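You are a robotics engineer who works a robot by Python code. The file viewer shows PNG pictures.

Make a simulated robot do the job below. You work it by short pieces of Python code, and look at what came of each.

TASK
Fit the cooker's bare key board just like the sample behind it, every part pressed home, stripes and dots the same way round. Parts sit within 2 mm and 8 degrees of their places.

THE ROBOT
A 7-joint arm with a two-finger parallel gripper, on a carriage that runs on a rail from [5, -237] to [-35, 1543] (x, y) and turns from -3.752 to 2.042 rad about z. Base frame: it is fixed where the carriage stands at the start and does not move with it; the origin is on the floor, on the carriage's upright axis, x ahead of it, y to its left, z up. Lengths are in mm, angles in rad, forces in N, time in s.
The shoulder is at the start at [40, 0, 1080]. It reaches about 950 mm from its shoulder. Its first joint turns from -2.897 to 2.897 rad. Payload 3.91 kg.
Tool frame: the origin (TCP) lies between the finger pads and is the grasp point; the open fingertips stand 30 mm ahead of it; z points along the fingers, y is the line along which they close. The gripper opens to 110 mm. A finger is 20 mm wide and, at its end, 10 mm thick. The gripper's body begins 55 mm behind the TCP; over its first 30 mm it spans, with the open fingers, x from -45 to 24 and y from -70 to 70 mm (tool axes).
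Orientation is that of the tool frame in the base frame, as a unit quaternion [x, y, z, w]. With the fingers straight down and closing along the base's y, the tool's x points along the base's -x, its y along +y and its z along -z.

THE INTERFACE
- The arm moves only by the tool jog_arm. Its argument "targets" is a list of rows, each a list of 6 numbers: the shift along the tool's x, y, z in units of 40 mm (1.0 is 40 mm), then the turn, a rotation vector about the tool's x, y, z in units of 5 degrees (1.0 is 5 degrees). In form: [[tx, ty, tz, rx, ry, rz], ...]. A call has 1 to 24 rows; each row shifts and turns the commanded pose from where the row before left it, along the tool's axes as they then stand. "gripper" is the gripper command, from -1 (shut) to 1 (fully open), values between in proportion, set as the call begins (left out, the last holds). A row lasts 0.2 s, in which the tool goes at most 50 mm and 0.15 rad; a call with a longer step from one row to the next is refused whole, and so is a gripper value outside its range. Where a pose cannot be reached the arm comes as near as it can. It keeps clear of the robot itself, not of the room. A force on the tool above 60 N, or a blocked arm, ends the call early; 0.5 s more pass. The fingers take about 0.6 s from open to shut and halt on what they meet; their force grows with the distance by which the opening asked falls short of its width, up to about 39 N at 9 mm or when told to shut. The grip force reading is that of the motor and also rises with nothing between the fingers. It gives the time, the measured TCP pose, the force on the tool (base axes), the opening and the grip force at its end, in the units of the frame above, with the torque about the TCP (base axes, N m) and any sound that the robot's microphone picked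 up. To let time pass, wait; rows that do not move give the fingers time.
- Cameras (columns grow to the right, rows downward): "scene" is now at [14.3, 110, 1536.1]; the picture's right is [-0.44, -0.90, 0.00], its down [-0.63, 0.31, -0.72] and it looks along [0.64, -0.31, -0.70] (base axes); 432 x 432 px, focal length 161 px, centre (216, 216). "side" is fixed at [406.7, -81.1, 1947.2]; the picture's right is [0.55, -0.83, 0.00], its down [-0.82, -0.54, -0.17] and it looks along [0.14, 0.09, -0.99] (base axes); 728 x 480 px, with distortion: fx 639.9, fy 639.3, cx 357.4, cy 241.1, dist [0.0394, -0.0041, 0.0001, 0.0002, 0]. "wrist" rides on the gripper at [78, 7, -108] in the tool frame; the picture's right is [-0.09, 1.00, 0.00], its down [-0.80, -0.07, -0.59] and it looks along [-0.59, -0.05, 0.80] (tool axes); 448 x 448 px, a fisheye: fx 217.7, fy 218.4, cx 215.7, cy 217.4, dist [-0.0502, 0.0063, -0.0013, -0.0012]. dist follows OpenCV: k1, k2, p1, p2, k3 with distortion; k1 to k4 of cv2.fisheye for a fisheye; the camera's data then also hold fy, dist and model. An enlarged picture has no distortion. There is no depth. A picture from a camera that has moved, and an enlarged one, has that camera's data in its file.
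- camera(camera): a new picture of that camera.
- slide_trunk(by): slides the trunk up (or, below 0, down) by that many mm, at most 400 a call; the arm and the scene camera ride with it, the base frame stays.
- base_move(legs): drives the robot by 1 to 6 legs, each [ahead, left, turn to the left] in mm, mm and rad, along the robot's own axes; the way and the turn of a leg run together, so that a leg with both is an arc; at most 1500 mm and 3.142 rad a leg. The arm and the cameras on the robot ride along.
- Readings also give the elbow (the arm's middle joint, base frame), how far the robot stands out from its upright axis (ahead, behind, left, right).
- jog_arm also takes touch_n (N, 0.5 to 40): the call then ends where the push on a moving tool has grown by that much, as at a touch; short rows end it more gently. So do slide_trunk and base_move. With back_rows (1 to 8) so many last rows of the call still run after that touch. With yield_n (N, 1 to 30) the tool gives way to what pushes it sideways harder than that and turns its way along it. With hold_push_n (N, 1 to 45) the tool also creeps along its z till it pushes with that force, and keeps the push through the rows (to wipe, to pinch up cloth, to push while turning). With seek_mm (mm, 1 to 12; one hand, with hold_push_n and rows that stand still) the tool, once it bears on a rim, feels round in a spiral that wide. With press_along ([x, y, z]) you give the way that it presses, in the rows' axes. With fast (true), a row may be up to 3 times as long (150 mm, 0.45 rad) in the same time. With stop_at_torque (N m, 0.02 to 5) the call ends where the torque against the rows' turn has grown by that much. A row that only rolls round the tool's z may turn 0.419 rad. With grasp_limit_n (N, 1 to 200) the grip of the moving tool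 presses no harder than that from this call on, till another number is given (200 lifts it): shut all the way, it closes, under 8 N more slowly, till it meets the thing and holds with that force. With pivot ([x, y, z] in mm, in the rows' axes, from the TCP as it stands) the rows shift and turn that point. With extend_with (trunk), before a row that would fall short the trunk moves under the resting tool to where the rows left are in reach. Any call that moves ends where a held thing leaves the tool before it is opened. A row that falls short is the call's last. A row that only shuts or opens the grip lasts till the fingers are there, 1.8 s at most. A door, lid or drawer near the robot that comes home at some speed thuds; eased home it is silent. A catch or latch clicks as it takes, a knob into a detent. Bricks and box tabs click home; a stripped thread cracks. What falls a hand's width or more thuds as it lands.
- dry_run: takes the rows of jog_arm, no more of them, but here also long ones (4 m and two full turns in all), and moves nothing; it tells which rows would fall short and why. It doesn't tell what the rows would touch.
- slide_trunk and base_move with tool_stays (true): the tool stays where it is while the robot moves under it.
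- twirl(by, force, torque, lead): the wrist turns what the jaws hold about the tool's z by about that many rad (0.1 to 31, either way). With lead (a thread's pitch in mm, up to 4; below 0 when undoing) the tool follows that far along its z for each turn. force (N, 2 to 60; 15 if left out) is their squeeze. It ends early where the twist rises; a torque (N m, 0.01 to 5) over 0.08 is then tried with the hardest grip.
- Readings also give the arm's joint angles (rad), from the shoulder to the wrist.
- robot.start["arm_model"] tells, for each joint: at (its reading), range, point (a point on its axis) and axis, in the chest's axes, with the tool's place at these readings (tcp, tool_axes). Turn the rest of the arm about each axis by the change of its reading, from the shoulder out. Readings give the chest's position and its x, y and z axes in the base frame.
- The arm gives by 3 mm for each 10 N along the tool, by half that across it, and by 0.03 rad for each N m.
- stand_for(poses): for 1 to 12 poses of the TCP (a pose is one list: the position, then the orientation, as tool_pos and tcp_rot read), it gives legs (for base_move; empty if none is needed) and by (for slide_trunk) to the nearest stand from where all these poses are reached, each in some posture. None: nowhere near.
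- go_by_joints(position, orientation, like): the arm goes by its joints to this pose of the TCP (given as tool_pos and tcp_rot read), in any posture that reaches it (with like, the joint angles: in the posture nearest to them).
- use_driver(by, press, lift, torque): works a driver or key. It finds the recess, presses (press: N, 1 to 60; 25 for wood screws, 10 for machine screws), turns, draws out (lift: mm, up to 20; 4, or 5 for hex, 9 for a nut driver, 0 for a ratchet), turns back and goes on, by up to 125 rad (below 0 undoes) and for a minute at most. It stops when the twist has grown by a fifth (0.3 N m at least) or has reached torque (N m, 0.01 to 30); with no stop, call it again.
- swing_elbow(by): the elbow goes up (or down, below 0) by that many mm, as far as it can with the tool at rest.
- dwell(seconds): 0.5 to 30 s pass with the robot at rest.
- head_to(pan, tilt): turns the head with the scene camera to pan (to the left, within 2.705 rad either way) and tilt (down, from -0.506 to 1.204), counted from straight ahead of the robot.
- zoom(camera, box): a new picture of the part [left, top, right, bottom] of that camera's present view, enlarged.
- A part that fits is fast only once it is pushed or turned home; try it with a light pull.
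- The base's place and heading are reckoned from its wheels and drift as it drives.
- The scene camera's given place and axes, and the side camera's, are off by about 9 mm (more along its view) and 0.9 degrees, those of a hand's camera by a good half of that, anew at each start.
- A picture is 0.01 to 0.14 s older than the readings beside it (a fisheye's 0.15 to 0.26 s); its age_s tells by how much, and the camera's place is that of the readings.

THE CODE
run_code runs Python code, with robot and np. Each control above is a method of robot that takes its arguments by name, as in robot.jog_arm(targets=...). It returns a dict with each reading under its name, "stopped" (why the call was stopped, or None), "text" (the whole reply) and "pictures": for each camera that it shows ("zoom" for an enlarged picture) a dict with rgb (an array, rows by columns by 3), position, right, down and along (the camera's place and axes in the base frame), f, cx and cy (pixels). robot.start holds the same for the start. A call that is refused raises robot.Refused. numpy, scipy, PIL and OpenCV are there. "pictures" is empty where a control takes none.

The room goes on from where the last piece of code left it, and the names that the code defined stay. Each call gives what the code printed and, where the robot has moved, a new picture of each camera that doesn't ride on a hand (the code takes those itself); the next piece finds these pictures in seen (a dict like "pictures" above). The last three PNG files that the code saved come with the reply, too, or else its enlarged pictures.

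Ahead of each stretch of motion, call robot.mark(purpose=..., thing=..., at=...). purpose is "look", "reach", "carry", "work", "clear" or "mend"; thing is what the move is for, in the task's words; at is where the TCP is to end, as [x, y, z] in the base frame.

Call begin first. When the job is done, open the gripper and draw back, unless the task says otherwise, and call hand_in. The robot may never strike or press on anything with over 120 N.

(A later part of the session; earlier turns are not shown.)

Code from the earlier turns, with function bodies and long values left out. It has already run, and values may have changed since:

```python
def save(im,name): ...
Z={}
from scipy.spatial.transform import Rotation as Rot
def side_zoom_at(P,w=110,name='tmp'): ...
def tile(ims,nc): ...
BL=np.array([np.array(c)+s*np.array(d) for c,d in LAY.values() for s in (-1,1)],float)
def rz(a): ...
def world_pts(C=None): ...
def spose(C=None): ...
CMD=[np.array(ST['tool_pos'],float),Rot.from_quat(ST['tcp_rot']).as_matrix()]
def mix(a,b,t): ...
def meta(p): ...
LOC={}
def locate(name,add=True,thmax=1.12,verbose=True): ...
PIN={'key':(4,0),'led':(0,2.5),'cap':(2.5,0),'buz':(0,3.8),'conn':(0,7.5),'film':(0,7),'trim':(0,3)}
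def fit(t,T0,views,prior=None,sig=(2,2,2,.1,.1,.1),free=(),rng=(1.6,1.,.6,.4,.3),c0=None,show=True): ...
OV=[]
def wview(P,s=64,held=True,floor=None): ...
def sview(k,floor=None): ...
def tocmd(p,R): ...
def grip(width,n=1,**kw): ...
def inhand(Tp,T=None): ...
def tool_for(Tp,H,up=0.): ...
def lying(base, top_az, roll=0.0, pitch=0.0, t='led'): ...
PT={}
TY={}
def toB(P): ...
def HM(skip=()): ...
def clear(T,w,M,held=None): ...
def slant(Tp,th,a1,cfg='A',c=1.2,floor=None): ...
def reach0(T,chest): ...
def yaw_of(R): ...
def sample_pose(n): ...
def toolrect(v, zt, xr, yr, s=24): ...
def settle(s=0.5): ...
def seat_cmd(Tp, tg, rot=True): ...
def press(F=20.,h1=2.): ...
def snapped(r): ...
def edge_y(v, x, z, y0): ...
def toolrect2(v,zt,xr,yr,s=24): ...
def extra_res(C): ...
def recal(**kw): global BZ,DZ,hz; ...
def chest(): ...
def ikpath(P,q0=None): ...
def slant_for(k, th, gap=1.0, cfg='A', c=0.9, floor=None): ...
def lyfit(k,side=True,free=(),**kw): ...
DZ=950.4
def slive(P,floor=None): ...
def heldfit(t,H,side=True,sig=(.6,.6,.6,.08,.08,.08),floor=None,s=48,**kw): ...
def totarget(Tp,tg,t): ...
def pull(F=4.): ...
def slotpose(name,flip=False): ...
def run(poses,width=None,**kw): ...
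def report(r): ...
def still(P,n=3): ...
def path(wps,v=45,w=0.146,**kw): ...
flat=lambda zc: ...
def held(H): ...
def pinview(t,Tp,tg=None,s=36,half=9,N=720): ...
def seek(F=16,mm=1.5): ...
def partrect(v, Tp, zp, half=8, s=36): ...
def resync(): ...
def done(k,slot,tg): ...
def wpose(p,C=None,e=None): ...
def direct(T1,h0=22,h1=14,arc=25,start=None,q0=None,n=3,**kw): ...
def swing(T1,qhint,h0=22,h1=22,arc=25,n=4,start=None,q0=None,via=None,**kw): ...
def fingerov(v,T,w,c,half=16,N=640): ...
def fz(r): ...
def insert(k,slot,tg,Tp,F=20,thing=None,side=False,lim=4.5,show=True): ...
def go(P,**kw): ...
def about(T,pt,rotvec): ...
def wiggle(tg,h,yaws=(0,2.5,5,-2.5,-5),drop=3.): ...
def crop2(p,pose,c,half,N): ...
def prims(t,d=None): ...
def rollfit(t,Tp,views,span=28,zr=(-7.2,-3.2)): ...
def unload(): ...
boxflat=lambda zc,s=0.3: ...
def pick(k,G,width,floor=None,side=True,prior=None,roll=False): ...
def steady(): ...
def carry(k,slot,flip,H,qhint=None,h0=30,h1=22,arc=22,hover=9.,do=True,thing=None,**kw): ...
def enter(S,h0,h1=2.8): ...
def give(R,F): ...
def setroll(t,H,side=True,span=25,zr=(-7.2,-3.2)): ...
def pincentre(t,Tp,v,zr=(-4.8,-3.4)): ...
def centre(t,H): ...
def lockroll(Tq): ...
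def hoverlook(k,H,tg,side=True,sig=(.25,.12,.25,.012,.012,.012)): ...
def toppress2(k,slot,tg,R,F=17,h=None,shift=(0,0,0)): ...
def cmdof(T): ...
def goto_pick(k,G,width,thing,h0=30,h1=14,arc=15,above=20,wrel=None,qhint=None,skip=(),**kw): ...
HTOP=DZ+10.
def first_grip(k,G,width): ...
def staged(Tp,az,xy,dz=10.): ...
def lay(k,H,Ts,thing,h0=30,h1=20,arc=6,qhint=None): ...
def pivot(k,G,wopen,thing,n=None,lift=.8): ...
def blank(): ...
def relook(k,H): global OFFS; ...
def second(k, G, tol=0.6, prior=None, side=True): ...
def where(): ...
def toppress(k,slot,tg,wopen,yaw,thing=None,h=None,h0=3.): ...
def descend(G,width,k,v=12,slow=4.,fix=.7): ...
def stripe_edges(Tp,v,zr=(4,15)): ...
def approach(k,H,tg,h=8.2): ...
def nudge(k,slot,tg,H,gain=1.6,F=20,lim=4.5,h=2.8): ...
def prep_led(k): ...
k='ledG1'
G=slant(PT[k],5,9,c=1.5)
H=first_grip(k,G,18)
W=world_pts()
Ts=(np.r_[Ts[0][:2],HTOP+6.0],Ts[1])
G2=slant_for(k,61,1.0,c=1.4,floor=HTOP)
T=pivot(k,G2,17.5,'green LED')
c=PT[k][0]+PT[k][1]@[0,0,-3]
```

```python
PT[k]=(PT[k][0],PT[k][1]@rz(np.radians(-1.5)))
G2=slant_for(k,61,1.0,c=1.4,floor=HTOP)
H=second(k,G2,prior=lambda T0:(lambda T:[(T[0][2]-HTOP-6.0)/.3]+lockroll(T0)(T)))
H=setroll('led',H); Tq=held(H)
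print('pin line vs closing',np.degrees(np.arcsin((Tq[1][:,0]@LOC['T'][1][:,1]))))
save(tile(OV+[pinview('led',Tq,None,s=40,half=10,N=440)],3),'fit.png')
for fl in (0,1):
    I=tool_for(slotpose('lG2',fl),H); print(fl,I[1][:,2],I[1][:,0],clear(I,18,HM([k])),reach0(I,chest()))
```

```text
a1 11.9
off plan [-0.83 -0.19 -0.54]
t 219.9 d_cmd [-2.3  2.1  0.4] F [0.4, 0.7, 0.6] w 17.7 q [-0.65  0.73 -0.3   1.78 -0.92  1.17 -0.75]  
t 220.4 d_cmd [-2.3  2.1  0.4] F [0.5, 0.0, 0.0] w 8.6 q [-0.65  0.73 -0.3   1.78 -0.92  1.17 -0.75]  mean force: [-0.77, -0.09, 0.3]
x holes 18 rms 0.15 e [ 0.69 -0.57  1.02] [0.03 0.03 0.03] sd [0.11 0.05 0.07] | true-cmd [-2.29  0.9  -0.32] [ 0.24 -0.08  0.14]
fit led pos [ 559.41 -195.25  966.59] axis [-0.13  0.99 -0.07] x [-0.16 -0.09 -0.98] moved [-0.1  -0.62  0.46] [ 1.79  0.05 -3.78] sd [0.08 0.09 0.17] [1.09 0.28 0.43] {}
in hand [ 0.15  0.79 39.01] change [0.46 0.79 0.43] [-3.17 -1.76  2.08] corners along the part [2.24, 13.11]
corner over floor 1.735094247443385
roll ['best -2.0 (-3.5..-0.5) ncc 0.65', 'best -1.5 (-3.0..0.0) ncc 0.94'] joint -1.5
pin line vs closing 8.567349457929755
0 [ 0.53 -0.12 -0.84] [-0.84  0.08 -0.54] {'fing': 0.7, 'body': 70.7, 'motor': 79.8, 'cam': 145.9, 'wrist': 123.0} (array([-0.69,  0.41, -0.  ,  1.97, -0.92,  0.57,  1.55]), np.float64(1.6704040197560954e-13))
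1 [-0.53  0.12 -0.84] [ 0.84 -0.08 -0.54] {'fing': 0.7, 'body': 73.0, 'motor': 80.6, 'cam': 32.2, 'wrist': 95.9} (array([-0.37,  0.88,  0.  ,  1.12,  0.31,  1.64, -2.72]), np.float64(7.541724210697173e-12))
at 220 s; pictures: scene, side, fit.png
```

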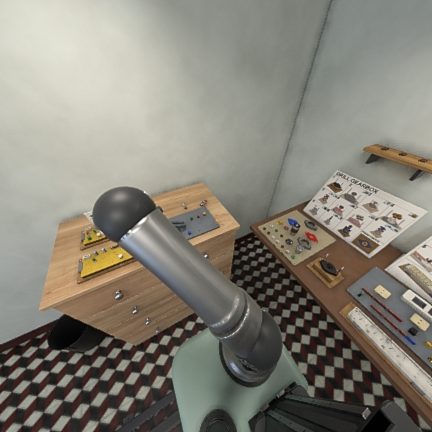

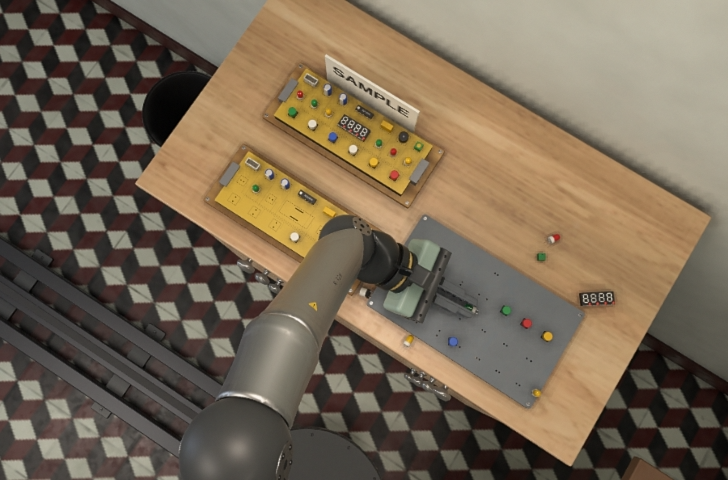

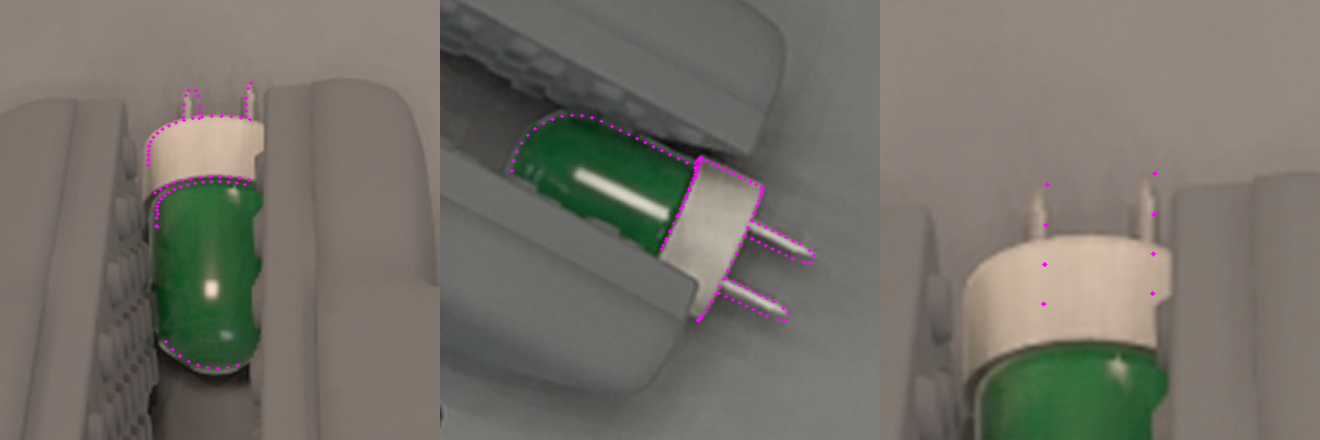

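```python
def squarefit(k,H,side=True,zc=None,sy=.25,sa=.01):
    t=TY[k]; T=LOC['T']; yl=T[1][:,1]; z=H[1][:,2]*[1,0,1]; z/=np.linalg.norm(z)
    H=(H[0]*[1,0,1],Rot.align_vectors([z],[H[1][:,2]])[0].as_matrix()@H[1]); T0=held(H)
    pr=lambda Q:[(Q[1][:,2]@yl)/sa,((Q[0]-T[0])@yl)/sy]+lockroll(T0)(Q)+([(Q[0][2]-zc)/.3] if zc else [])
    Tq,H=heldfit(t,H,side=side,prior=pr,show=False,rng=(.8,.5,.4,.3)); return H
H=squarefit(k,H,zc=HTOP+6.0); H=setroll('led',H); Tq=held(H)
save(tile(OV+[pinview('led',Tq,None,s=40,half=10,N=440)],3),'fit.png')
```

```text
fit led pos [ 559.89 -195.15  966.65] axis [-0.17  0.98 -0.07] x [-0.13 -0.09 -0.99] moved [-0.24 -0.03  0.06] [ 0.04 -0.02 -0.4 ] sd [0.07 0.11 0.19] [1.24 0.26 0.35] {}
in hand [ 0.19  0.31 38.97] change [ 0.04  0.31 -0.04] [-0.33 -0.03  0.22] corners along the part [2.2, 13.07]
roll ['best -3.0 (-4.5..-1.0) ncc 0.67', 'best 0.5 (-1.5..2.0) ncc 0.92'] joint -1.0
at 220 s; pictures: fit.png
```

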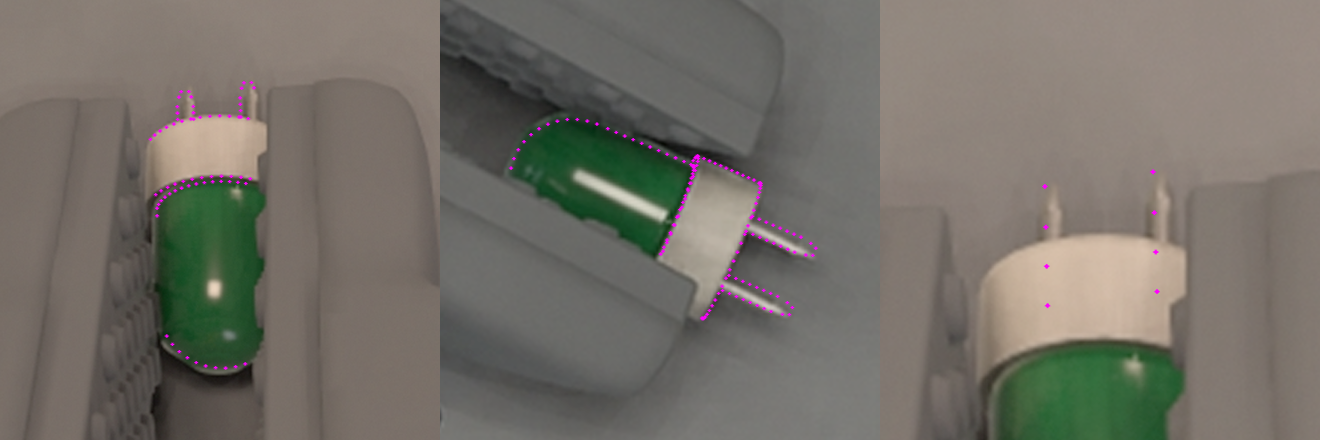

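```python
T=LOC['T']; yl=T[1][:,1]; T0=held(H)
T0=(T0[0]+yl*.25,Rot.from_rotvec([0,0,np.radians(-1.3)]).as_matrix()@T0[1]); H=inhand(T0)
Tq,H=heldfit('led',H,side=True,prior=lambda Q:lockroll(T0)(Q)+[(Q[0][2]-HTOP-6.1)/.3],show=False,rng=(.5,.4,.3),sig=(.4,.4,.4,.03,.03,.03)); H=setroll('led',H); Tq=held(H)
save(tile(OV+[pinview('led',Tq,None,s=40,half=10,N=440)],3),'fit.png')
print('pin line vs closing',np.degrees(np.arcsin((Tq[1][:,0]@LOC['T'][1][:,1]))))
tg=carry(k,'lG2',0,H,qhint=[-0.69,0.41,0,1.97,-0.92,0.57,1.55],do=False)
```

```text
fit led pos [ 559.84 -195.16  966.74] axis [-0.17  0.98 -0.07] x [-0.12 -0.09 -0.99] moved [0.07 0.01 0.02] [-0.46 -0.01  0.81] sd [0.08 0.09 0.16] [0.95 0.19 0.42] {}
in hand [ 0.27  0.36 38.93] change [ 0.08 -0.2  -0.04] [ 0.68  0.46 -0.46] corners along the part [2.11, 13.12]
roll ['best -0.5 (-2.5..1.0) ncc 0.72', 'best 1.5 (0.0..2.5) ncc 0.94'] joint 0.5
pin line vs closing 8.1786198850274
swing 22 err 0.0 max step [0.02 0.03 0.02 0.01 0.02 0.06 0.12] end [-1.08  0.42 -0.48  1.99 -0.58  0.42  1.28]
seat clear {'fing': 1.4, 'body': 71.7, 'motor': 80.5, 'cam': 146.0, 'wrist': 123.7}
{'fing': (5.6, 0.0), 'body': (33.6, 0.0), 'motor': (15.0, 0.0), 'cam': (130.6, 0.0), 'wrist': (39.7, 0.0), 'part': (4.3, 0.0)}
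[[-0.65  0.71 -0.31  1.78 -0.92  1.19 -0.77]
 [-0.71  0.58 -0.32  1.81 -0.86  1.14 -0.51]
 [-0.81  0.48 -0.33  1.85 -0.78  1.   -0.03]
 [-0.9   0.4  -0.36  1.9  -0.7   0.83  0.46]
 [-1.    0.37 -0.41  1.94 -0.61  0.63  0.95]
 [-1.08  0.41 -0.47  1.99 -0.57  0.44  1.27]]
at 220 s; pictures: fit.png
```

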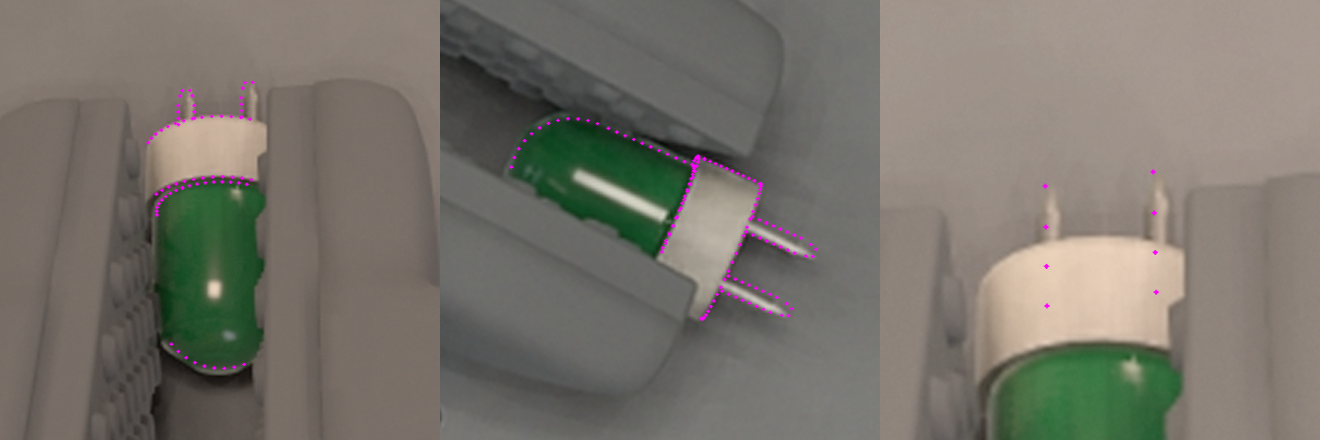

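```python
H=(H[0]+[0,.22,0],H[1])
tg=carry(k,'lG2',0,H,qhint=[-0.69,0.41,0,1.97,-0.92,0.57,1.55],thing='green LED')
Tq,H2=hoverlook(k,H,tg,side=False)
c=Tq[0]+Tq[1]@[0,0,-3]; rollfit('led',held(H),[wview(c,60)],span=20)
save(tile(OV+[pinview('led',held(H),tg,s=40,half=10,N=440),pinview('led',Tq,tg,s=40,half=10,N=440)],3),'a.png')
```

```text
swing 22 err 0.0 max step [0.02 0.03 0.02 0.01 0.02 0.06 0.12] end [-1.08  0.42 -0.48  1.99 -0.58  0.42  1.28]
seat clear {'fing': 1.4, 'body': 71.7, 'motor': 80.5, 'cam': 146.0, 'wrist': 123.7}
rows 24 clear {'fing': (5.6, 0.0), 'body': (33.6, 0.0), 'motor': (15.0, 0.0), 'cam': (130.6, 0.0), 'wrist': (39.7, 0.0), 'part': (4.3, 0.0)}
t 225.3 d_cmd [-1.2 -0.   0.1] F [-0.2, 0.0, 0.4] w 8.6 q [-1.06  0.42 -0.45  1.99 -0.61  0.43  1.31]  mean force: [0.16, 0.23, -0.07]
t 225.6 d_cmd [-1.2 -0.   0.2] F [-0.3, -0.4, -0.3] w 8.6 q [-1.06  0.42 -0.45  1.99 -0.61  0.43  1.31]  mean force: [0.13, -0.1, -0.59]
x holes 34 rms 0.10 e [-0.48  1.16  0.42] [-0.    0.02 -0.05] sd [0.03 0.02 0.05] | true-cmd [-2.07  0.76  0.37] [-0.18 -0.05  0.02]
as gripped: tips to target [[1.64, -0.55, -9.71], [1.64, -0.55, -9.69]] turn [ 0.18  0.05 -0.02]
fit led pos [528.1   68.69 983.62] axis [-0. -0.  1.] x [1.   0.02 0.  ] moved [-0.06 -0.07  0.  ] [ 0.25 -0.08  0.  ] sd [0.21 0.1  0.13] [0.48 0.63 0.11] {}
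in hand [ 0.31  0.54 38.91] change [ 0.03 -0.04 -0.02] [-0.21 -0.05  0.14] corners along the part [2.12, 13.11]
tips to target [[1.68, -0.54, -9.7], [1.68, -0.54, -9.7]] turn [-0.07  0.13 -0.02]
roll ['best 0.5 (0.0..1.0) ncc 0.87'] joint 0.5
at 226 s; pictures: scene, side, a.png
```

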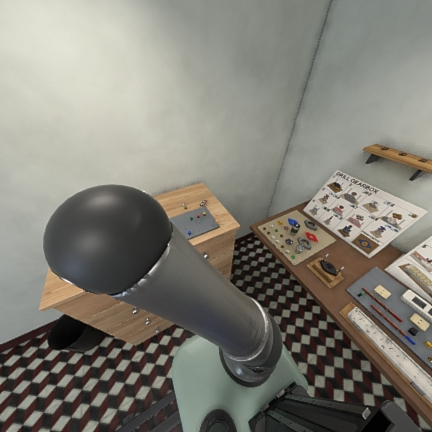

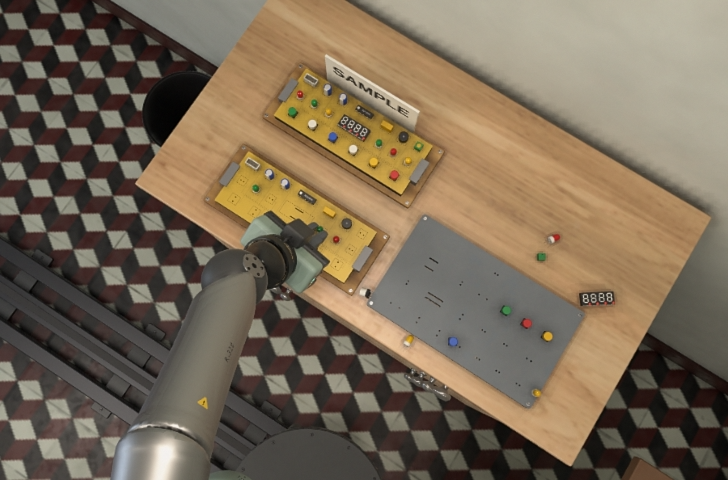

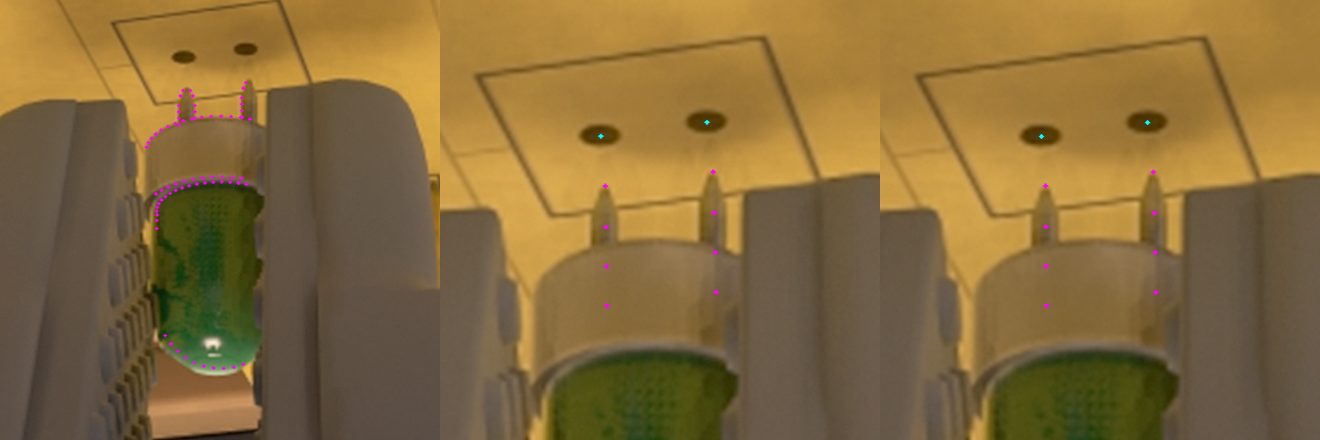

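```python
H=H2; Tp=approach(k,H,tg); ok=insert(k,'lG2',tg,Tp,thing='green LED'); print(ok)
```

```text
t 227.0 d_cmd [-1.1 -0.2 -0.6] F [0.5, -0.1, 0.2] w 8.6 q [-1.06  0.42 -0.45  1.99 -0.61  0.42  1.31]  mean force: [0.65, -0.46, 0.25]
x holes 35 rms 0.16 e [ 0.33 -0.22 -0.16] [0.06 0.13 0.02] sd [0.04 0.02 0.05] | true-cmd [-2.41  0.57  0.26] [-0.12 -0.18  0.03]
tips to target [[0.24, 0.15, -8.13], [0.25, 0.15, -8.14]] turn [-0.06  0.14 -0.02]
t 228.5 d_cmd [-1.3  1.1  1.1] F [1.6, -0.8, 5.6] w 8.6 q [-1.06  0.43 -0.45  1.99 -0.61  0.41  1.31]  mean force: [1.72, -0.31, 5.67]
x holes 31 rms 0.20 e [-0.76  0.38 -0.35] [-0.05  0.02 -0.  ] sd [0.04 0.02 0.05] | true-cmd [-2.42  0.34  1.79] [ 0.16 -0.27 -0.05]
tips to target [[-0.04, 0.07, -4.34], [-0.05, 0.07, -4.36]] turn [-0.28  0.09  0.08]
False
at 229 s; pictures: scene, side, a.png
```

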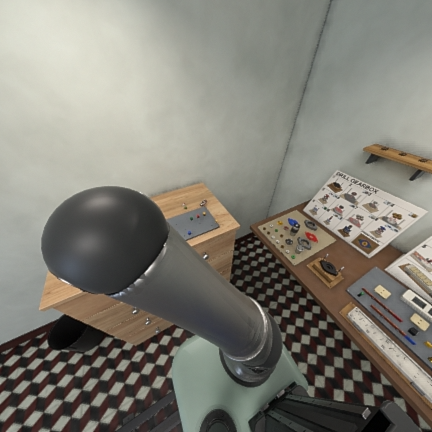

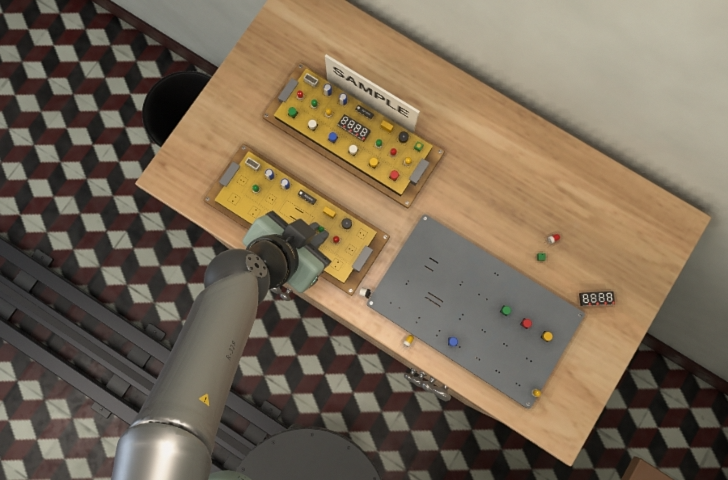

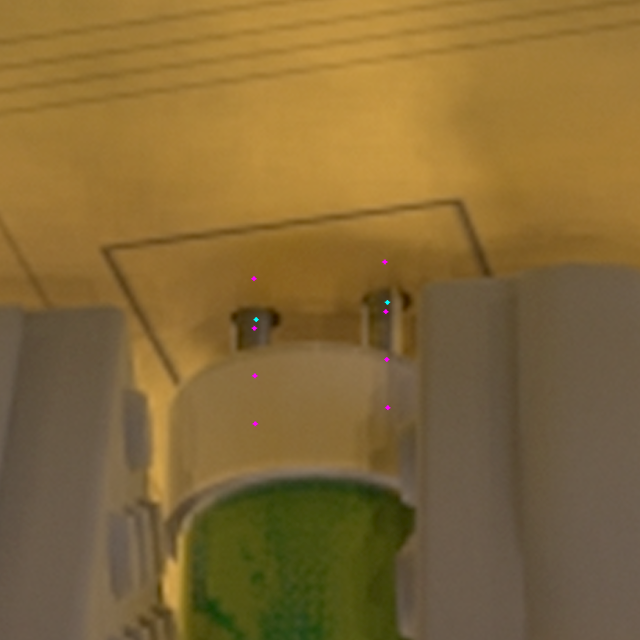

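```python
def finish(k,slot,tg,H,F=21):
    r=press(F); ok=snapped(r)
    if ok: pull(); done(k,slot,tg)
    locate('x',add=False); totarget(held(H),tg,TY[k])
    save(pinview(TY[k],held(H),tg,s=40,half=12,N=300 if ok else 640) if TY[k] in PIN else wview(tg[0],80)['p']['rgb'],'a.png'); return ok
def insert2(k,slot,tg,H,thing,F=21):
    Tp=held(H); S=seat_cmd(Tp,tg)
    robot.mark(purpose='work',thing='press the %s home'%thing,at=list(map(float,S[0])))
    r=enter(S,Tp[0][2]-tg[0][2]); locate('x',add=False); Tq=held(H); totarget(Tq,tg,TY[k])
    if Tq[0][2]-tg[0][2]<5.3 and fz(r)<9: return finish(k,slot,tg,H,F)
    save(pinview(TY[k],Tq,tg,s=40,half=12,N=640) if TY[k] in PIN else wview(tg[0],80)['p']['rgb'],'a.png'); return False
print(finish(k,'lG2',tg,H))
```

```text
t 229.6 d_cmd [-2.3 -0.1  5.8] F [-0.9, -0.2, 17.3] w 8.6 q [-1.07  0.44 -0.46  2.   -0.62  0.39  1.33]  heard: snap
t 230.5 d_cmd [-0.8 -0.3 -2.4] F [4.5, 0.9, -2.8] w 8.6 q [-1.05  0.44 -0.45  2.   -0.6   0.4   1.31]  mean force: [3.77, 0.48, -3.22]
x holes 32 rms 0.14 e [-0.71  0.95 -0.77] [-0.13  0.08 -0.  ] sd [0.03 0.02 0.05] | true-cmd [-2.03  0.14 -1.29] [0.16 0.08 0.08]
tips to target [[-0.03, 0.19, 0.15], [-0.02, 0.19, 0.13]] turn [-0.28 -0.26 -0.04]
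True
at 231 s; pictures: scene, side, a.png
```

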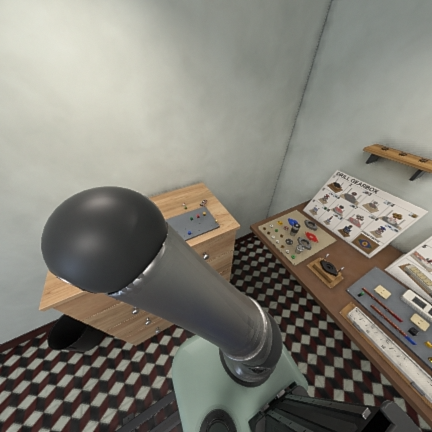

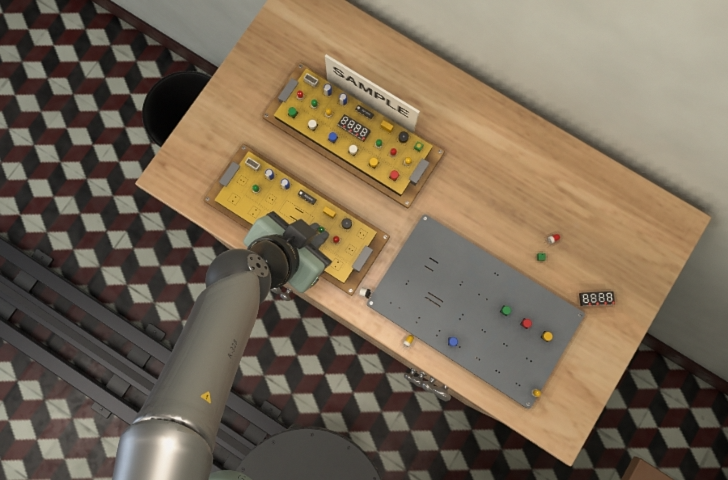

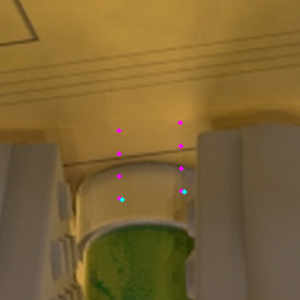

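```python
unload(); k='ledY1'
z=side_zoom_at(PT[k][0]+[8,0,0],w=80,name='n_ledY1b'); v=dict(p=z,pose=spose(),floor=None)
T0=lying([458.,-136.8,DZ+6.05],1,0,-5.6); r=rollfit('led',T0,[v],span=88); T0=(T0[0],T0[1]@rz(np.radians(r)))
T1=fit('led',T0,[v],prior=lambda T:[(T[0][2]-DZ-6.05)/.1,(T[1][2,2]+np.sin(np.radians(5.6)))/.01]+lockroll(T0)(T)); rollfit('led',T1,[v],span=30)
PT[k]=T1; G=slant(T1,5,9,c=1.5); print(clear(G,18,HM([k])),reach0(G,chest()))
for az,xy in [(-55,(520,-98)),(-45,(520,-98)),(-65,(520,-110)),(100,(561,-195)),(75,(555,-195))]:
    Ts=staged(T1,az,xy); G1=slant(Ts,5,9,c=1.5,floor=HTOP); G2=slant(Ts,61,11.9,c=1.4,floor=HTOP)
    print(az,xy,clear(G2,18,HM([k])),reach0(G1,chest())[0],reach0(G2,chest()))
```

```text
roll ['best 11.0 (10.0..12.0) ncc 0.95'] joint 11.0
fit led pos [ 457.83 -136.81  956.45] axis [ 0.99  0.02 -0.1 ] x [-0.1   0.19 -0.98] moved [-0.16 -0.    0.02] [ 0.01 -0.13  0.04] sd [0.06 0.06 0.13] [0.12 0.53 0.36] {}
roll ['best 0.0 (-1.0..1.0) ncc 0.95'] joint 0.0
{'fing': 1.5, 'body': 74.9, 'motor': 75.9, 'cam': 186.3, 'wrist': 118.2} (array([-0.15,  0.35, -0.  ,  2.05,  0.01,  0.83,  0.12]), np.float64(1.7326414257189355e-13))
-55 (520, -98) {'fing': 1.4, 'body': 29.5, 'motor': 10.9, 'cam': 126.5, 'wrist': 31.3} [-0.17  0.45 -0.    1.85  0.1   0.89  1.07] (array([0.12, 0.85, 0.  , 1.47, 0.71, 1.67, 0.58]), np.float64(1.7858660025359193e-13))
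-45 (520, -98) {'fing': 1.4, 'body': 29.5, 'motor': 10.9, 'cam': 126.5, 'wrist': 35.6} [-0.18  0.45 -0.    1.84  0.09  0.9   0.9 ] (array([0.08, 0.91, 0.  , 1.34, 0.62, 1.78, 0.54]), np.float64(0.0023998366972435574))
-65 (520, -110) {'fing': 1.4, 'body': 29.5, 'motor': 10.9, 'cam': 126.5, 'wrist': 22.8} [-0.15  0.44 -0.    1.87  0.11  0.87  1.21] (array([0.18, 0.8 , 0.  , 1.58, 0.79, 1.57, 0.6 ]), np.float64(2.3191188922311497e-12))
100 (561, -195) {'fing': 1.4, 'body': 29.5, 'motor': 10.9, 'cam': 126.5, 'wrist': 35.6} [-0.05  0.49  0.    1.78 -0.11  0.87 -1.63] (array([-0.42,  0.7 , -0.  ,  1.78, -1.07,  1.31, -0.66]), np.float64(3.0460445822636746e-13))
75 (555, -195) {'fing': 1.4, 'body': 29.5, 'motor': 10.9, 'cam': 126.5, 'wrist': 35.6} [-0.05  0.49  0.    1.77 -0.11  0.91 -1.2 ] (array([-0.36,  0.86, -0.  ,  1.46, -0.79,  1.61, -0.64]), np.float64(2.92664143970222e-13))
at 231 s; pictures: fit.png
```

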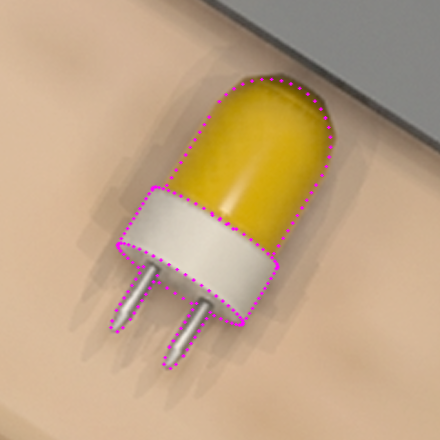

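```python
T=goto_pick(k,G,18,'yellow LED lying in front of the holder',skip=['ledG1'],wrel=16)
Z['n_'+k]=z
PT[k]=lyfit(k,prior=lambda T:[(T[0][2]-DZ-6.05)/.15,(T[1][2,2]+np.sin(np.radians(5.6)))/.01]+lockroll(PT[k])(T))
c=PT[k][0]+PT[k][1]@[0,0,-3]; rollfit('led',PT[k],[wview(c,60),sview('n_'+k)],span=30); save(tile(OV,2),'fit.png')
```

```text
direct 10 err 0.0 max step [0.14 0.06 0.07 0.02 0.17 0.1  0.27] end [-0.35  0.32 -0.24  2.03  0.11  0.89  0.03]
t 232.2 d_cmd [-3.2 -0.8 -0. ] F [0.6, 0.0, 0.0] w 15.7 q [-1.    0.37 -0.4   1.98 -0.56  0.48  1.22]  
rows 11 clear {'fing': (21.7, 7.7), 'body': (95.1, 7.7), 'motor': (96.1, 7.7), 'cam': (182.7, 0.0), 'wrist': (138.4, 7.7)}
t 234.5 d_cmd [-2.1 -0.2 -1.3] F [-0.1, 0.5, 0.7] w 17.6 q [-0.3   0.32 -0.19  2.04  0.09  0.88  0.04]  mean force: [-0.19, -0.08, -0.09]
x holes 13 rms 0.09 e [-0.28  0.52 -0.94] [0.06 0.04 0.04] sd [0.25 0.1  0.19] | true-cmd [-3.47 -0.04 -0.44] [ 0.03 -0.15  0.18]
fit led pos [ 457.79 -136.82  956.36] axis [ 0.99  0.02 -0.1 ] x [-0.1   0.19 -0.98] moved [-0.05 -0.03 -0.1 ] [-0.01  0.09 -0.06] sd [0.06 0.04 0.13] [0.12 0.45 0.29] {}
roll ['best 0.5 (-1.0..1.5) ncc 0.85', 'best 0.0 (-1.5..1.0) ncc 0.95'] joint 0.0
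at 235 s; pictures: scene, side, fit.png
```

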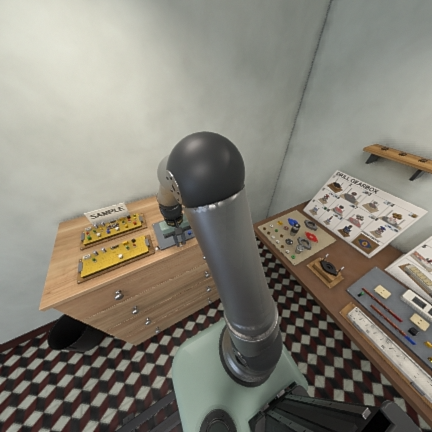

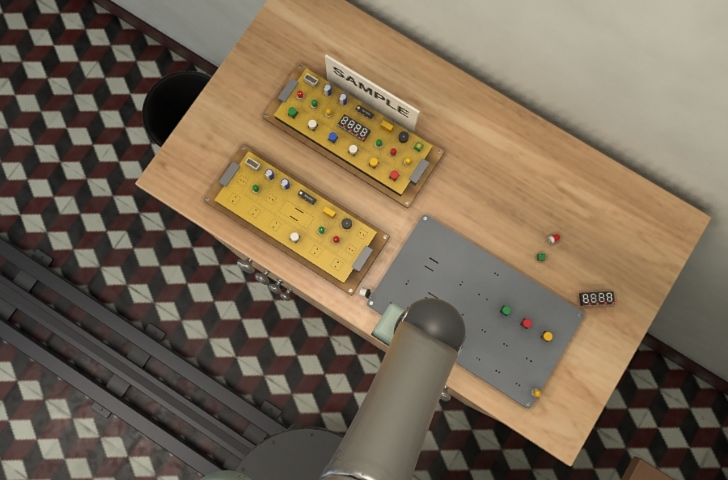

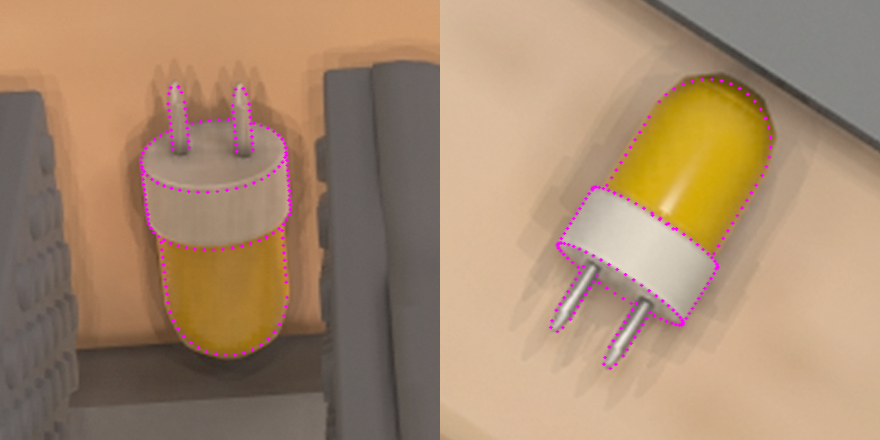

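```python
OFFS=np.array([1.9,-.4,.2])
G=slant(PT[k],5,9,c=1.5); H=first_grip(k,G,18)
Ts=staged(held(H),-55,(520,-98)); Ts=(np.r_[Ts[0][:2],HTOP+5.8],Ts[1])
r=lay(k,H,Ts,'yellow LED'); settle(); Tq=relook(k,H); PT[k]=(np.r_[PT[k][0][:2],HTOP+6.0],PT[k][1]); blank()
```

```text
clear at grasp {'fing': 1.5, 'body': 74.9, 'motor': 75.9, 'cam': 186.3, 'wrist': 118.2}
t 236.6 d_cmd [-0.5  1.6  0.5] F [0.3, -0.4, -0.3] w 17.6 q [-0.3   0.36 -0.18  2.04  0.1   0.84  0.04]  
x holes 10 rms 0.04 e [-0.21 -0.55  0.43] [-0.06 -0.01  0.08] sd [0.35 0.1  0.29] | true-cmd [-1.6  -0.03  1.15] [ 0.18 -0.09  0.04]
off plan [ 1.09 -0.21  1.47]
t 237.4 d_cmd [-1.3 -0.5  0.6] F [-0.7, 0.3, -0.7] w 17.6 q [-0.3   0.36 -0.18  2.05  0.1   0.84  0.04]  
t 238.0 d_cmd [-1.3 -0.6  0.6] F [-0.1, 0.6, -0.3] w 9.7 q [-0.3   0.36 -0.18  2.05  0.1   0.84  0.04]  mean force: [0.05, -0.2, 0.06]
x holes 10 rms 0.11 e [-0.14  0.37 -1.08] [-0.01  0.09  0.12] sd [0.36 0.11 0.31] | true-cmd [-2.11 -0.28  0.9 ] [ 0.18 -0.01  0.06]
vs plan [-0.51 -0.25 -0.24]
fit led pos [ 458.62 -137.35  956.41] axis [ 1.    0.01 -0.09] x [-0.09  0.19 -0.98] moved [ 0.83 -0.46  0.08] [-0.02 -0.25 -0.67] sd [0.12 0.17 0.22] [0.57 0.76 0.84] {}
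in hand [-2.01 -0.37 25.93] change [-0.81 -0.37 -0.12] [-0.04 -0.26  0.67] corners along the part [-12.0, 8.0]
direct 12 err 0.0 max step [0.02 0.02 0.02 0.03 0.03 0.04 0.12] end [-0.43  0.46 -0.32  1.84  0.28  0.92  0.91]
rows 19 clear {'fing': (1.2, 15.7), 'body': (77.0, 0.0), 'motor': (77.9, 0.0), 'cam': (125.4, 15.7), 'wrist': (120.2, 0.0), 'part': (-5.6, 0.0)}
t 241.9 d_cmd [-1.4  0.7 -0.8] F [-0.5, -0.5, -0.1] w 9.7 q [-0.42  0.47 -0.3   1.85  0.28  0.9   0.91]  mean force: [-0.01, -0.04, 0.03]
x holes 11 rms 0.21 e [-0.3   0.51  0.68] [ 0.05 -0.02  0.01] sd [0.17 0.1  0.05] | true-cmd [-2.39  0.25  0.83] [-0.02 -0.26  0.25]
part vs planned [-0.37 -0.16  1.03]
at 242 s; pictures: scene, side, a.png
```

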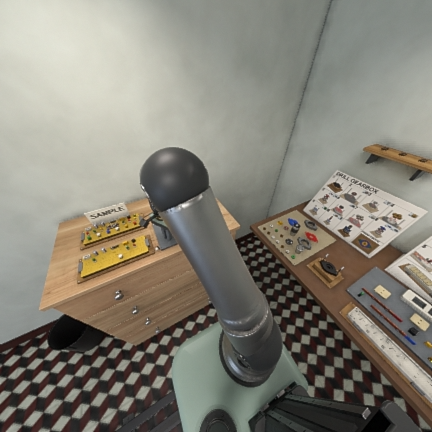

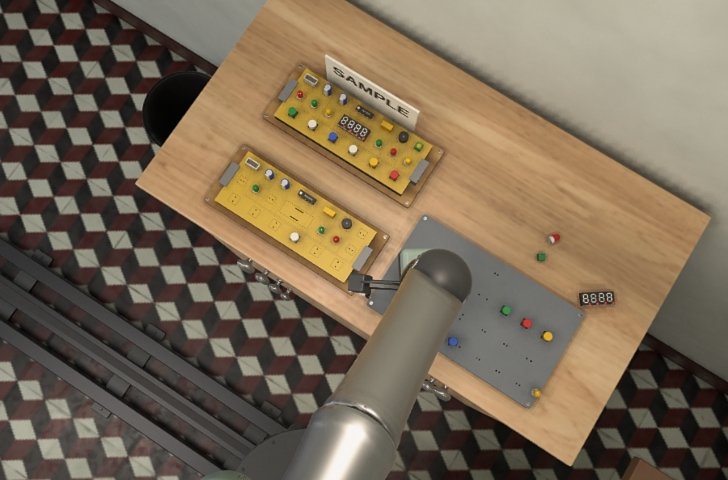

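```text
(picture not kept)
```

```python
G2=slant_for(k,61,1.0,c=1.4,floor=HTOP); print(clear(G2,17.5,HM([k])))
T=pivot(k,G2,17.5,'yellow LED')
PT[k]=lyfit(k,side=False,prior=lambda T:[(T[0][2]-HTOP-6.0)/.2,(T[1][2,2]+np.sin(np.radians(5.6)))/.01]+lockroll(PT[k])(T))
c=PT[k][0]+PT[k][1]@[0,0,-3]; a=rollfit('led',PT[k],[wview(c,60),slive(c)],span=30); print(G2[0]-T[0]); save(tile(OV,1),'fit.png')
```

```text
a1 11.9
{'fing': 1.4, 'body': 29.5, 'motor': 10.9, 'cam': 126.5, 'wrist': 31.3}
rows 13 clear {'fing': (1.2, 0.0), 'body': (29.7, 9.7), 'motor': (11.1, 9.7), 'cam': (125.4, 0.0), 'wrist': (31.5, 9.7)}
t 245.4 d_cmd [-0.9  0.3  0.3] F [-0.5, -0.3, 0.3] w 17.6 q [ 0.07  0.86 -0.08  1.46  0.75  1.7   0.55]  mean force: [-0.02, -0.3, 0.22]
x holes 18 rms 0.10 e [ 0.14  0.31 -0.73] [ 0.11  0.09 -0.03] sd [0.13 0.04 0.06] | true-cmd [-1.92  0.    0.03] [0.09 0.13 0.12]
fit led pos [519.49 -98.36 966.41] axis [ 0.75 -0.65 -0.1 ] x [ 0.07  0.23 -0.97] moved [ 1.43  1.24 -0.05] [ 1.45 -0.97 13.77] sd [0.13 0.13 0.21] [0.51 0.3  0.64] {}
roll ['best 11.0 (-20.0..13.0) ncc 0.15', 'best 30.0 (29.5..30.0) ncc 0.25'] joint 30.0
[ 0.02  0.4  -0.23]
at 245 s; pictures: scene, side, fit.png
```

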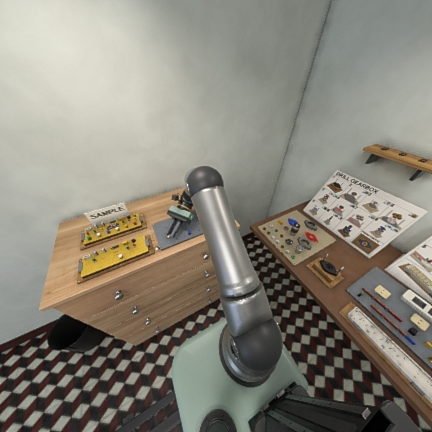

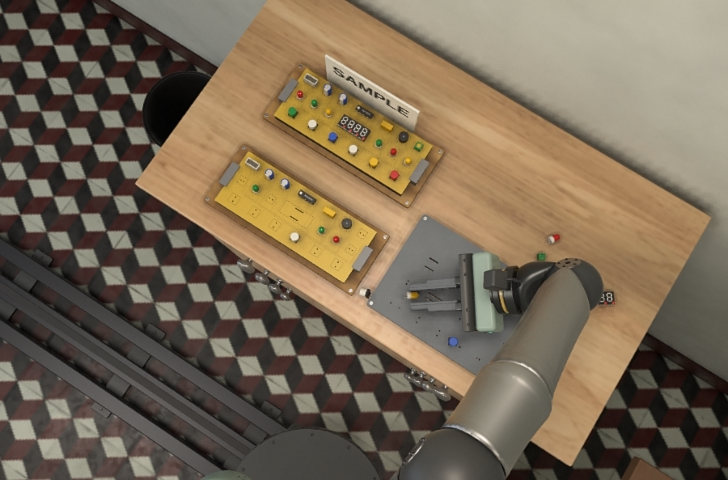

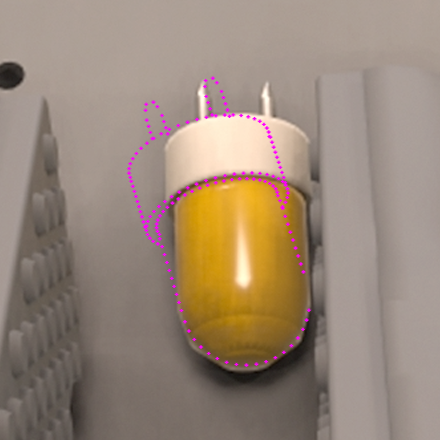

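```python
yl=LOC['T'][1][:,1]; best=None
T0=lying(np.r_[(Tq[0]+yl*3.0)[:2],HTOP+6.0],-55,0,-5.6)
c=T0[0]+T0[1]@[0,0,4]; vs=[wview(c,56),slive(c)]
T1=fit('led',T0,vs,sig=(1.5,1.5,1.5,.15,.15,.15),prior=lambda T:[(T[0][2]-HTOP-6.0)/.2,(T[1][2,2]+np.sin(np.radians(5.6)))/.01]+lockroll(T0)(T))
a=rollfit('led',T1,vs,span=60); T1=(T1[0],T1[1]@rz(np.radians(a)))
T1=fit('led',T1,vs,sig=(1.5,1.5,1.5,.15,.15,.15),rng=(.6,.4,.3),prior=lambda T:[(T[0][2]-HTOP-6.0)/.2,(T[1][2,2]+np.sin(np.radians(5.6)))/.01]+lockroll(T1)(T))
print(inhand(T1))
```

```text
fit led pos [521.44 -96.37 966.16] axis [ 0.6 -0.8 -0.1] x [-0.05  0.08 -0.99] moved [-0.4   0.23 -0.22] [-0.02 -0.24  1.89] sd [0.05 0.05 0.1 ] [0.39 0.27 0.35] {}
roll ['best -13.5 (-15.0..-12.5) ncc 0.94', 'best -10.0 (-11.0..-8.0) ncc 0.96'] joint -11.5
fit led pos [521.38 -96.39 966.17] axis [ 0.6  -0.79 -0.1 ] x [-0.21 -0.04 -0.98] moved [-0.02 -0.    0.01] [ 0.03 -0.01  0.28] sd [0.05 0.05 0.1 ] [0.38 0.29 0.32] {}
(array([-0.37,  2.79, 39.01]), array([[-0.81, -0.15, -0.56],
       [-0.2 ,  0.98,  0.03],
       [ 0.55,  0.14, -0.83]]))
at 245 s; pictures: fit.png
```

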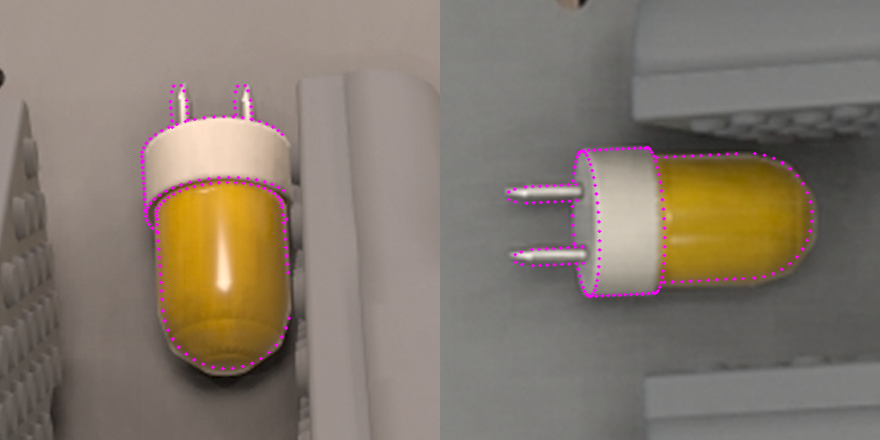

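```python
PT[k]=T1; G2=slant_for(k,61,1.0,c=1.4,floor=HTOP)
g=tocmd(*G2); run([mix(tuple(CMD),g,.6),g,g]); 
grip(0,n=2); T=locate('x',add=False); H=inhand(PT[k]); print(H[0]); 
H=squarefit(k,H,zc=HTOP+5.9,sy=.4,sa=.02); H=setroll('led',H); Tq=held(H)
print('pin line vs closing',np.degrees(np.arcsin((Tq[1][:,0]@LOC['T'][1][:,1]))))
save(tile(OV+[pinview('led',Tq,None,s=40,half=10,N=440)],3),'fit.png')
for fl in (0,1):
    I=tool_for(slotpose('lY1',fl),H); print(fl,I[1][:,2],I[1][:,0],clear(I,18,HM([k])),reach0(I,chest()))
```

```text
a1 12.0
t 246.1 d_cmd [-1.2  1.2 -1.1] F [0.1, 0.5, -0.2] w 17.6 q [ 0.06  0.88 -0.08  1.42  0.74  1.72  0.55]  
t 246.9 d_cmd [-0.1  1.1  0.1] F [0.0, 0.1, 0.2] w 8.6 q [ 0.06  0.88 -0.08  1.42  0.74  1.72  0.55]  mean force: [0.04, 0.23, 0.23]
x holes 18 rms 0.07 e [-0.87 -0.1   0.25] [-0.01  0.04  0.09] sd [0.13 0.04 0.06] | true-cmd [-1.69  0.04 -0.36] [0.19 0.25 0.2 ]
[-0.08 -0.15 38.24]
fit led pos [521.53 -96.17 966.47] axis [ 0.59 -0.81 -0.06] x [-0.19 -0.07 -0.98] moved [-0.08  0.02  0.6 ] [-1.62 -1.14 -1.  ] sd [0.07 0.07 0.12] [0.54 0.42 0.43] {}
in hand [ 0.22  0.1  38.17] change [ 0.3   0.1  -0.06] [-0.84 -1.97  0.55] corners along the part [1.68, 12.37]
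roll ['best -1.5 (-2.5..-0.5) ncc 0.83', 'best 0.0 (-1.0..1.5) ncc 0.97'] joint -1.0
pin line vs closing -12.24397067201307
0 [ 0.52  0.11 -0.84] [-0.82 -0.21 -0.53] {'fing': 0.9, 'body': 66.5, 'motor': 93.2, 'cam': 148.4, 'wrist': 123.6} (array([-0.76,  0.46, -0.  ,  1.88, -0.77,  0.41,  1.17]), np.float64(7.151705467110883e-14))
1 [-0.52 -0.11 -0.84] [ 0.82  0.21 -0.53] {'fing': -4.8, 'body': 65.2, 'motor': 73.4, 'cam': 34.5, 'wrist': 101.8} (array([-0.57,  1.15,  0.  ,  0.59,  0.2 ,  1.93, -2.79]), np.float64(3.108988171701109e-13))
at 247 s; pictures: scene, side, fit.png
```

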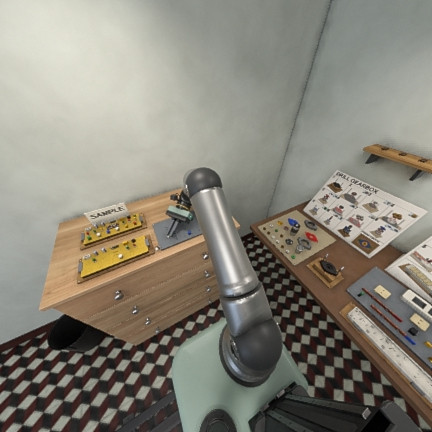

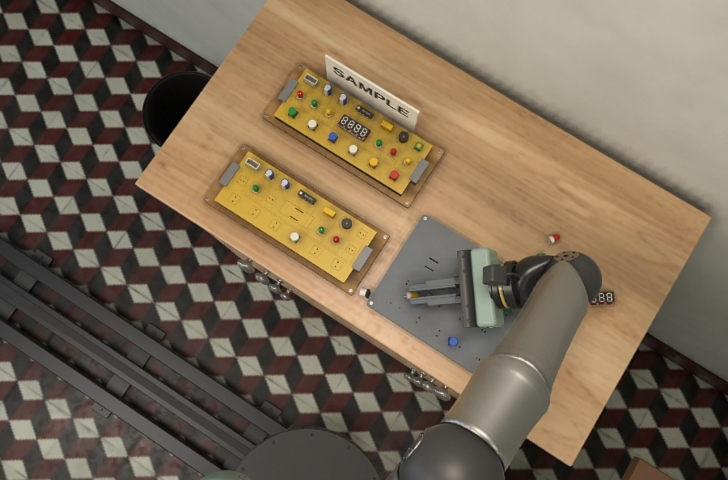

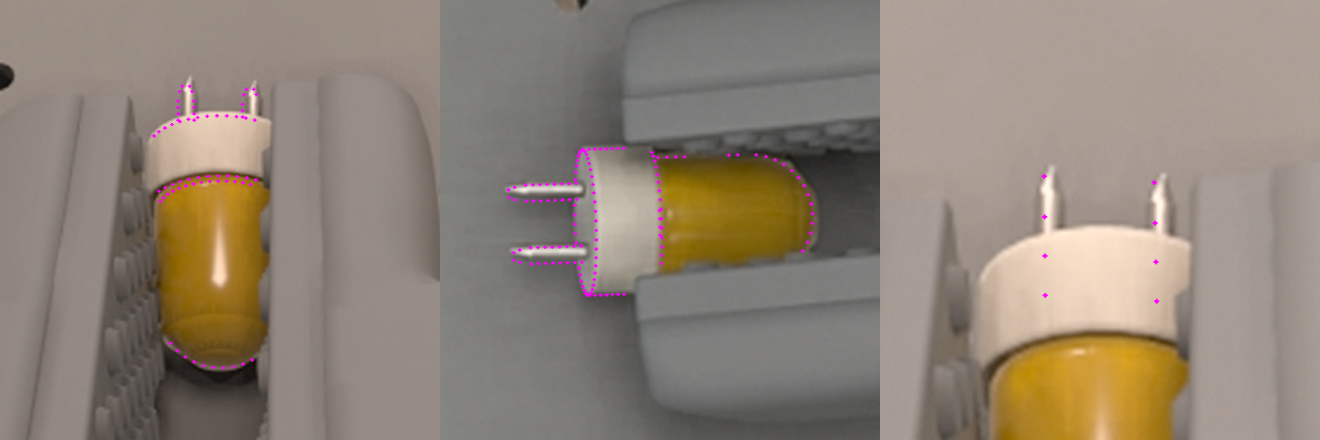

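```python
T=locate('x',add=False); T0=held(H); yl=T[1][:,1]
Tq,H=heldfit('led',H,side=True,prior=lambda Q:lockroll(T0)(Q)+[(Q[0][2]-HTOP-6.1)/.8],show=False,rng=(.8,.6,.4,.3),sig=(.8,.8,.8,.05,.05,.05)); H=setroll('led',H); Tq=held(H)
save(tile(OV+[pinview('led',Tq,None,s=40,half=10,N=440)],3),'fit.png')
```

```text
x holes 19 rms 0.07 e [-0.88 -0.09  0.25] [-0.01  0.04  0.09] sd [0.12 0.04 0.06] | true-cmd [-1.69  0.04 -0.36] [0.19 0.25 0.2 ]
fit led pos [521.48 -96.15 966.96] axis [ 0.59 -0.81 -0.06] x [-0.21 -0.08 -0.97] moved [-0.08 -0.    0.48] [ 0.03  0.05 -0.29] sd [0.07 0.07 0.11] [0.53 0.4  0.45] {}
in hand [ 0.67  0.08 37.98] change [ 0.45 -0.02 -0.19] [-0.24  0.06  0.15] corners along the part [1.74, 12.45]
roll ['best -1.0 (-2.0..1.0) ncc 0.88', 'best 1.5 (-0.5..2.5) ncc 0.97'] joint 0.0
at 247 s; pictures: fit.png
```

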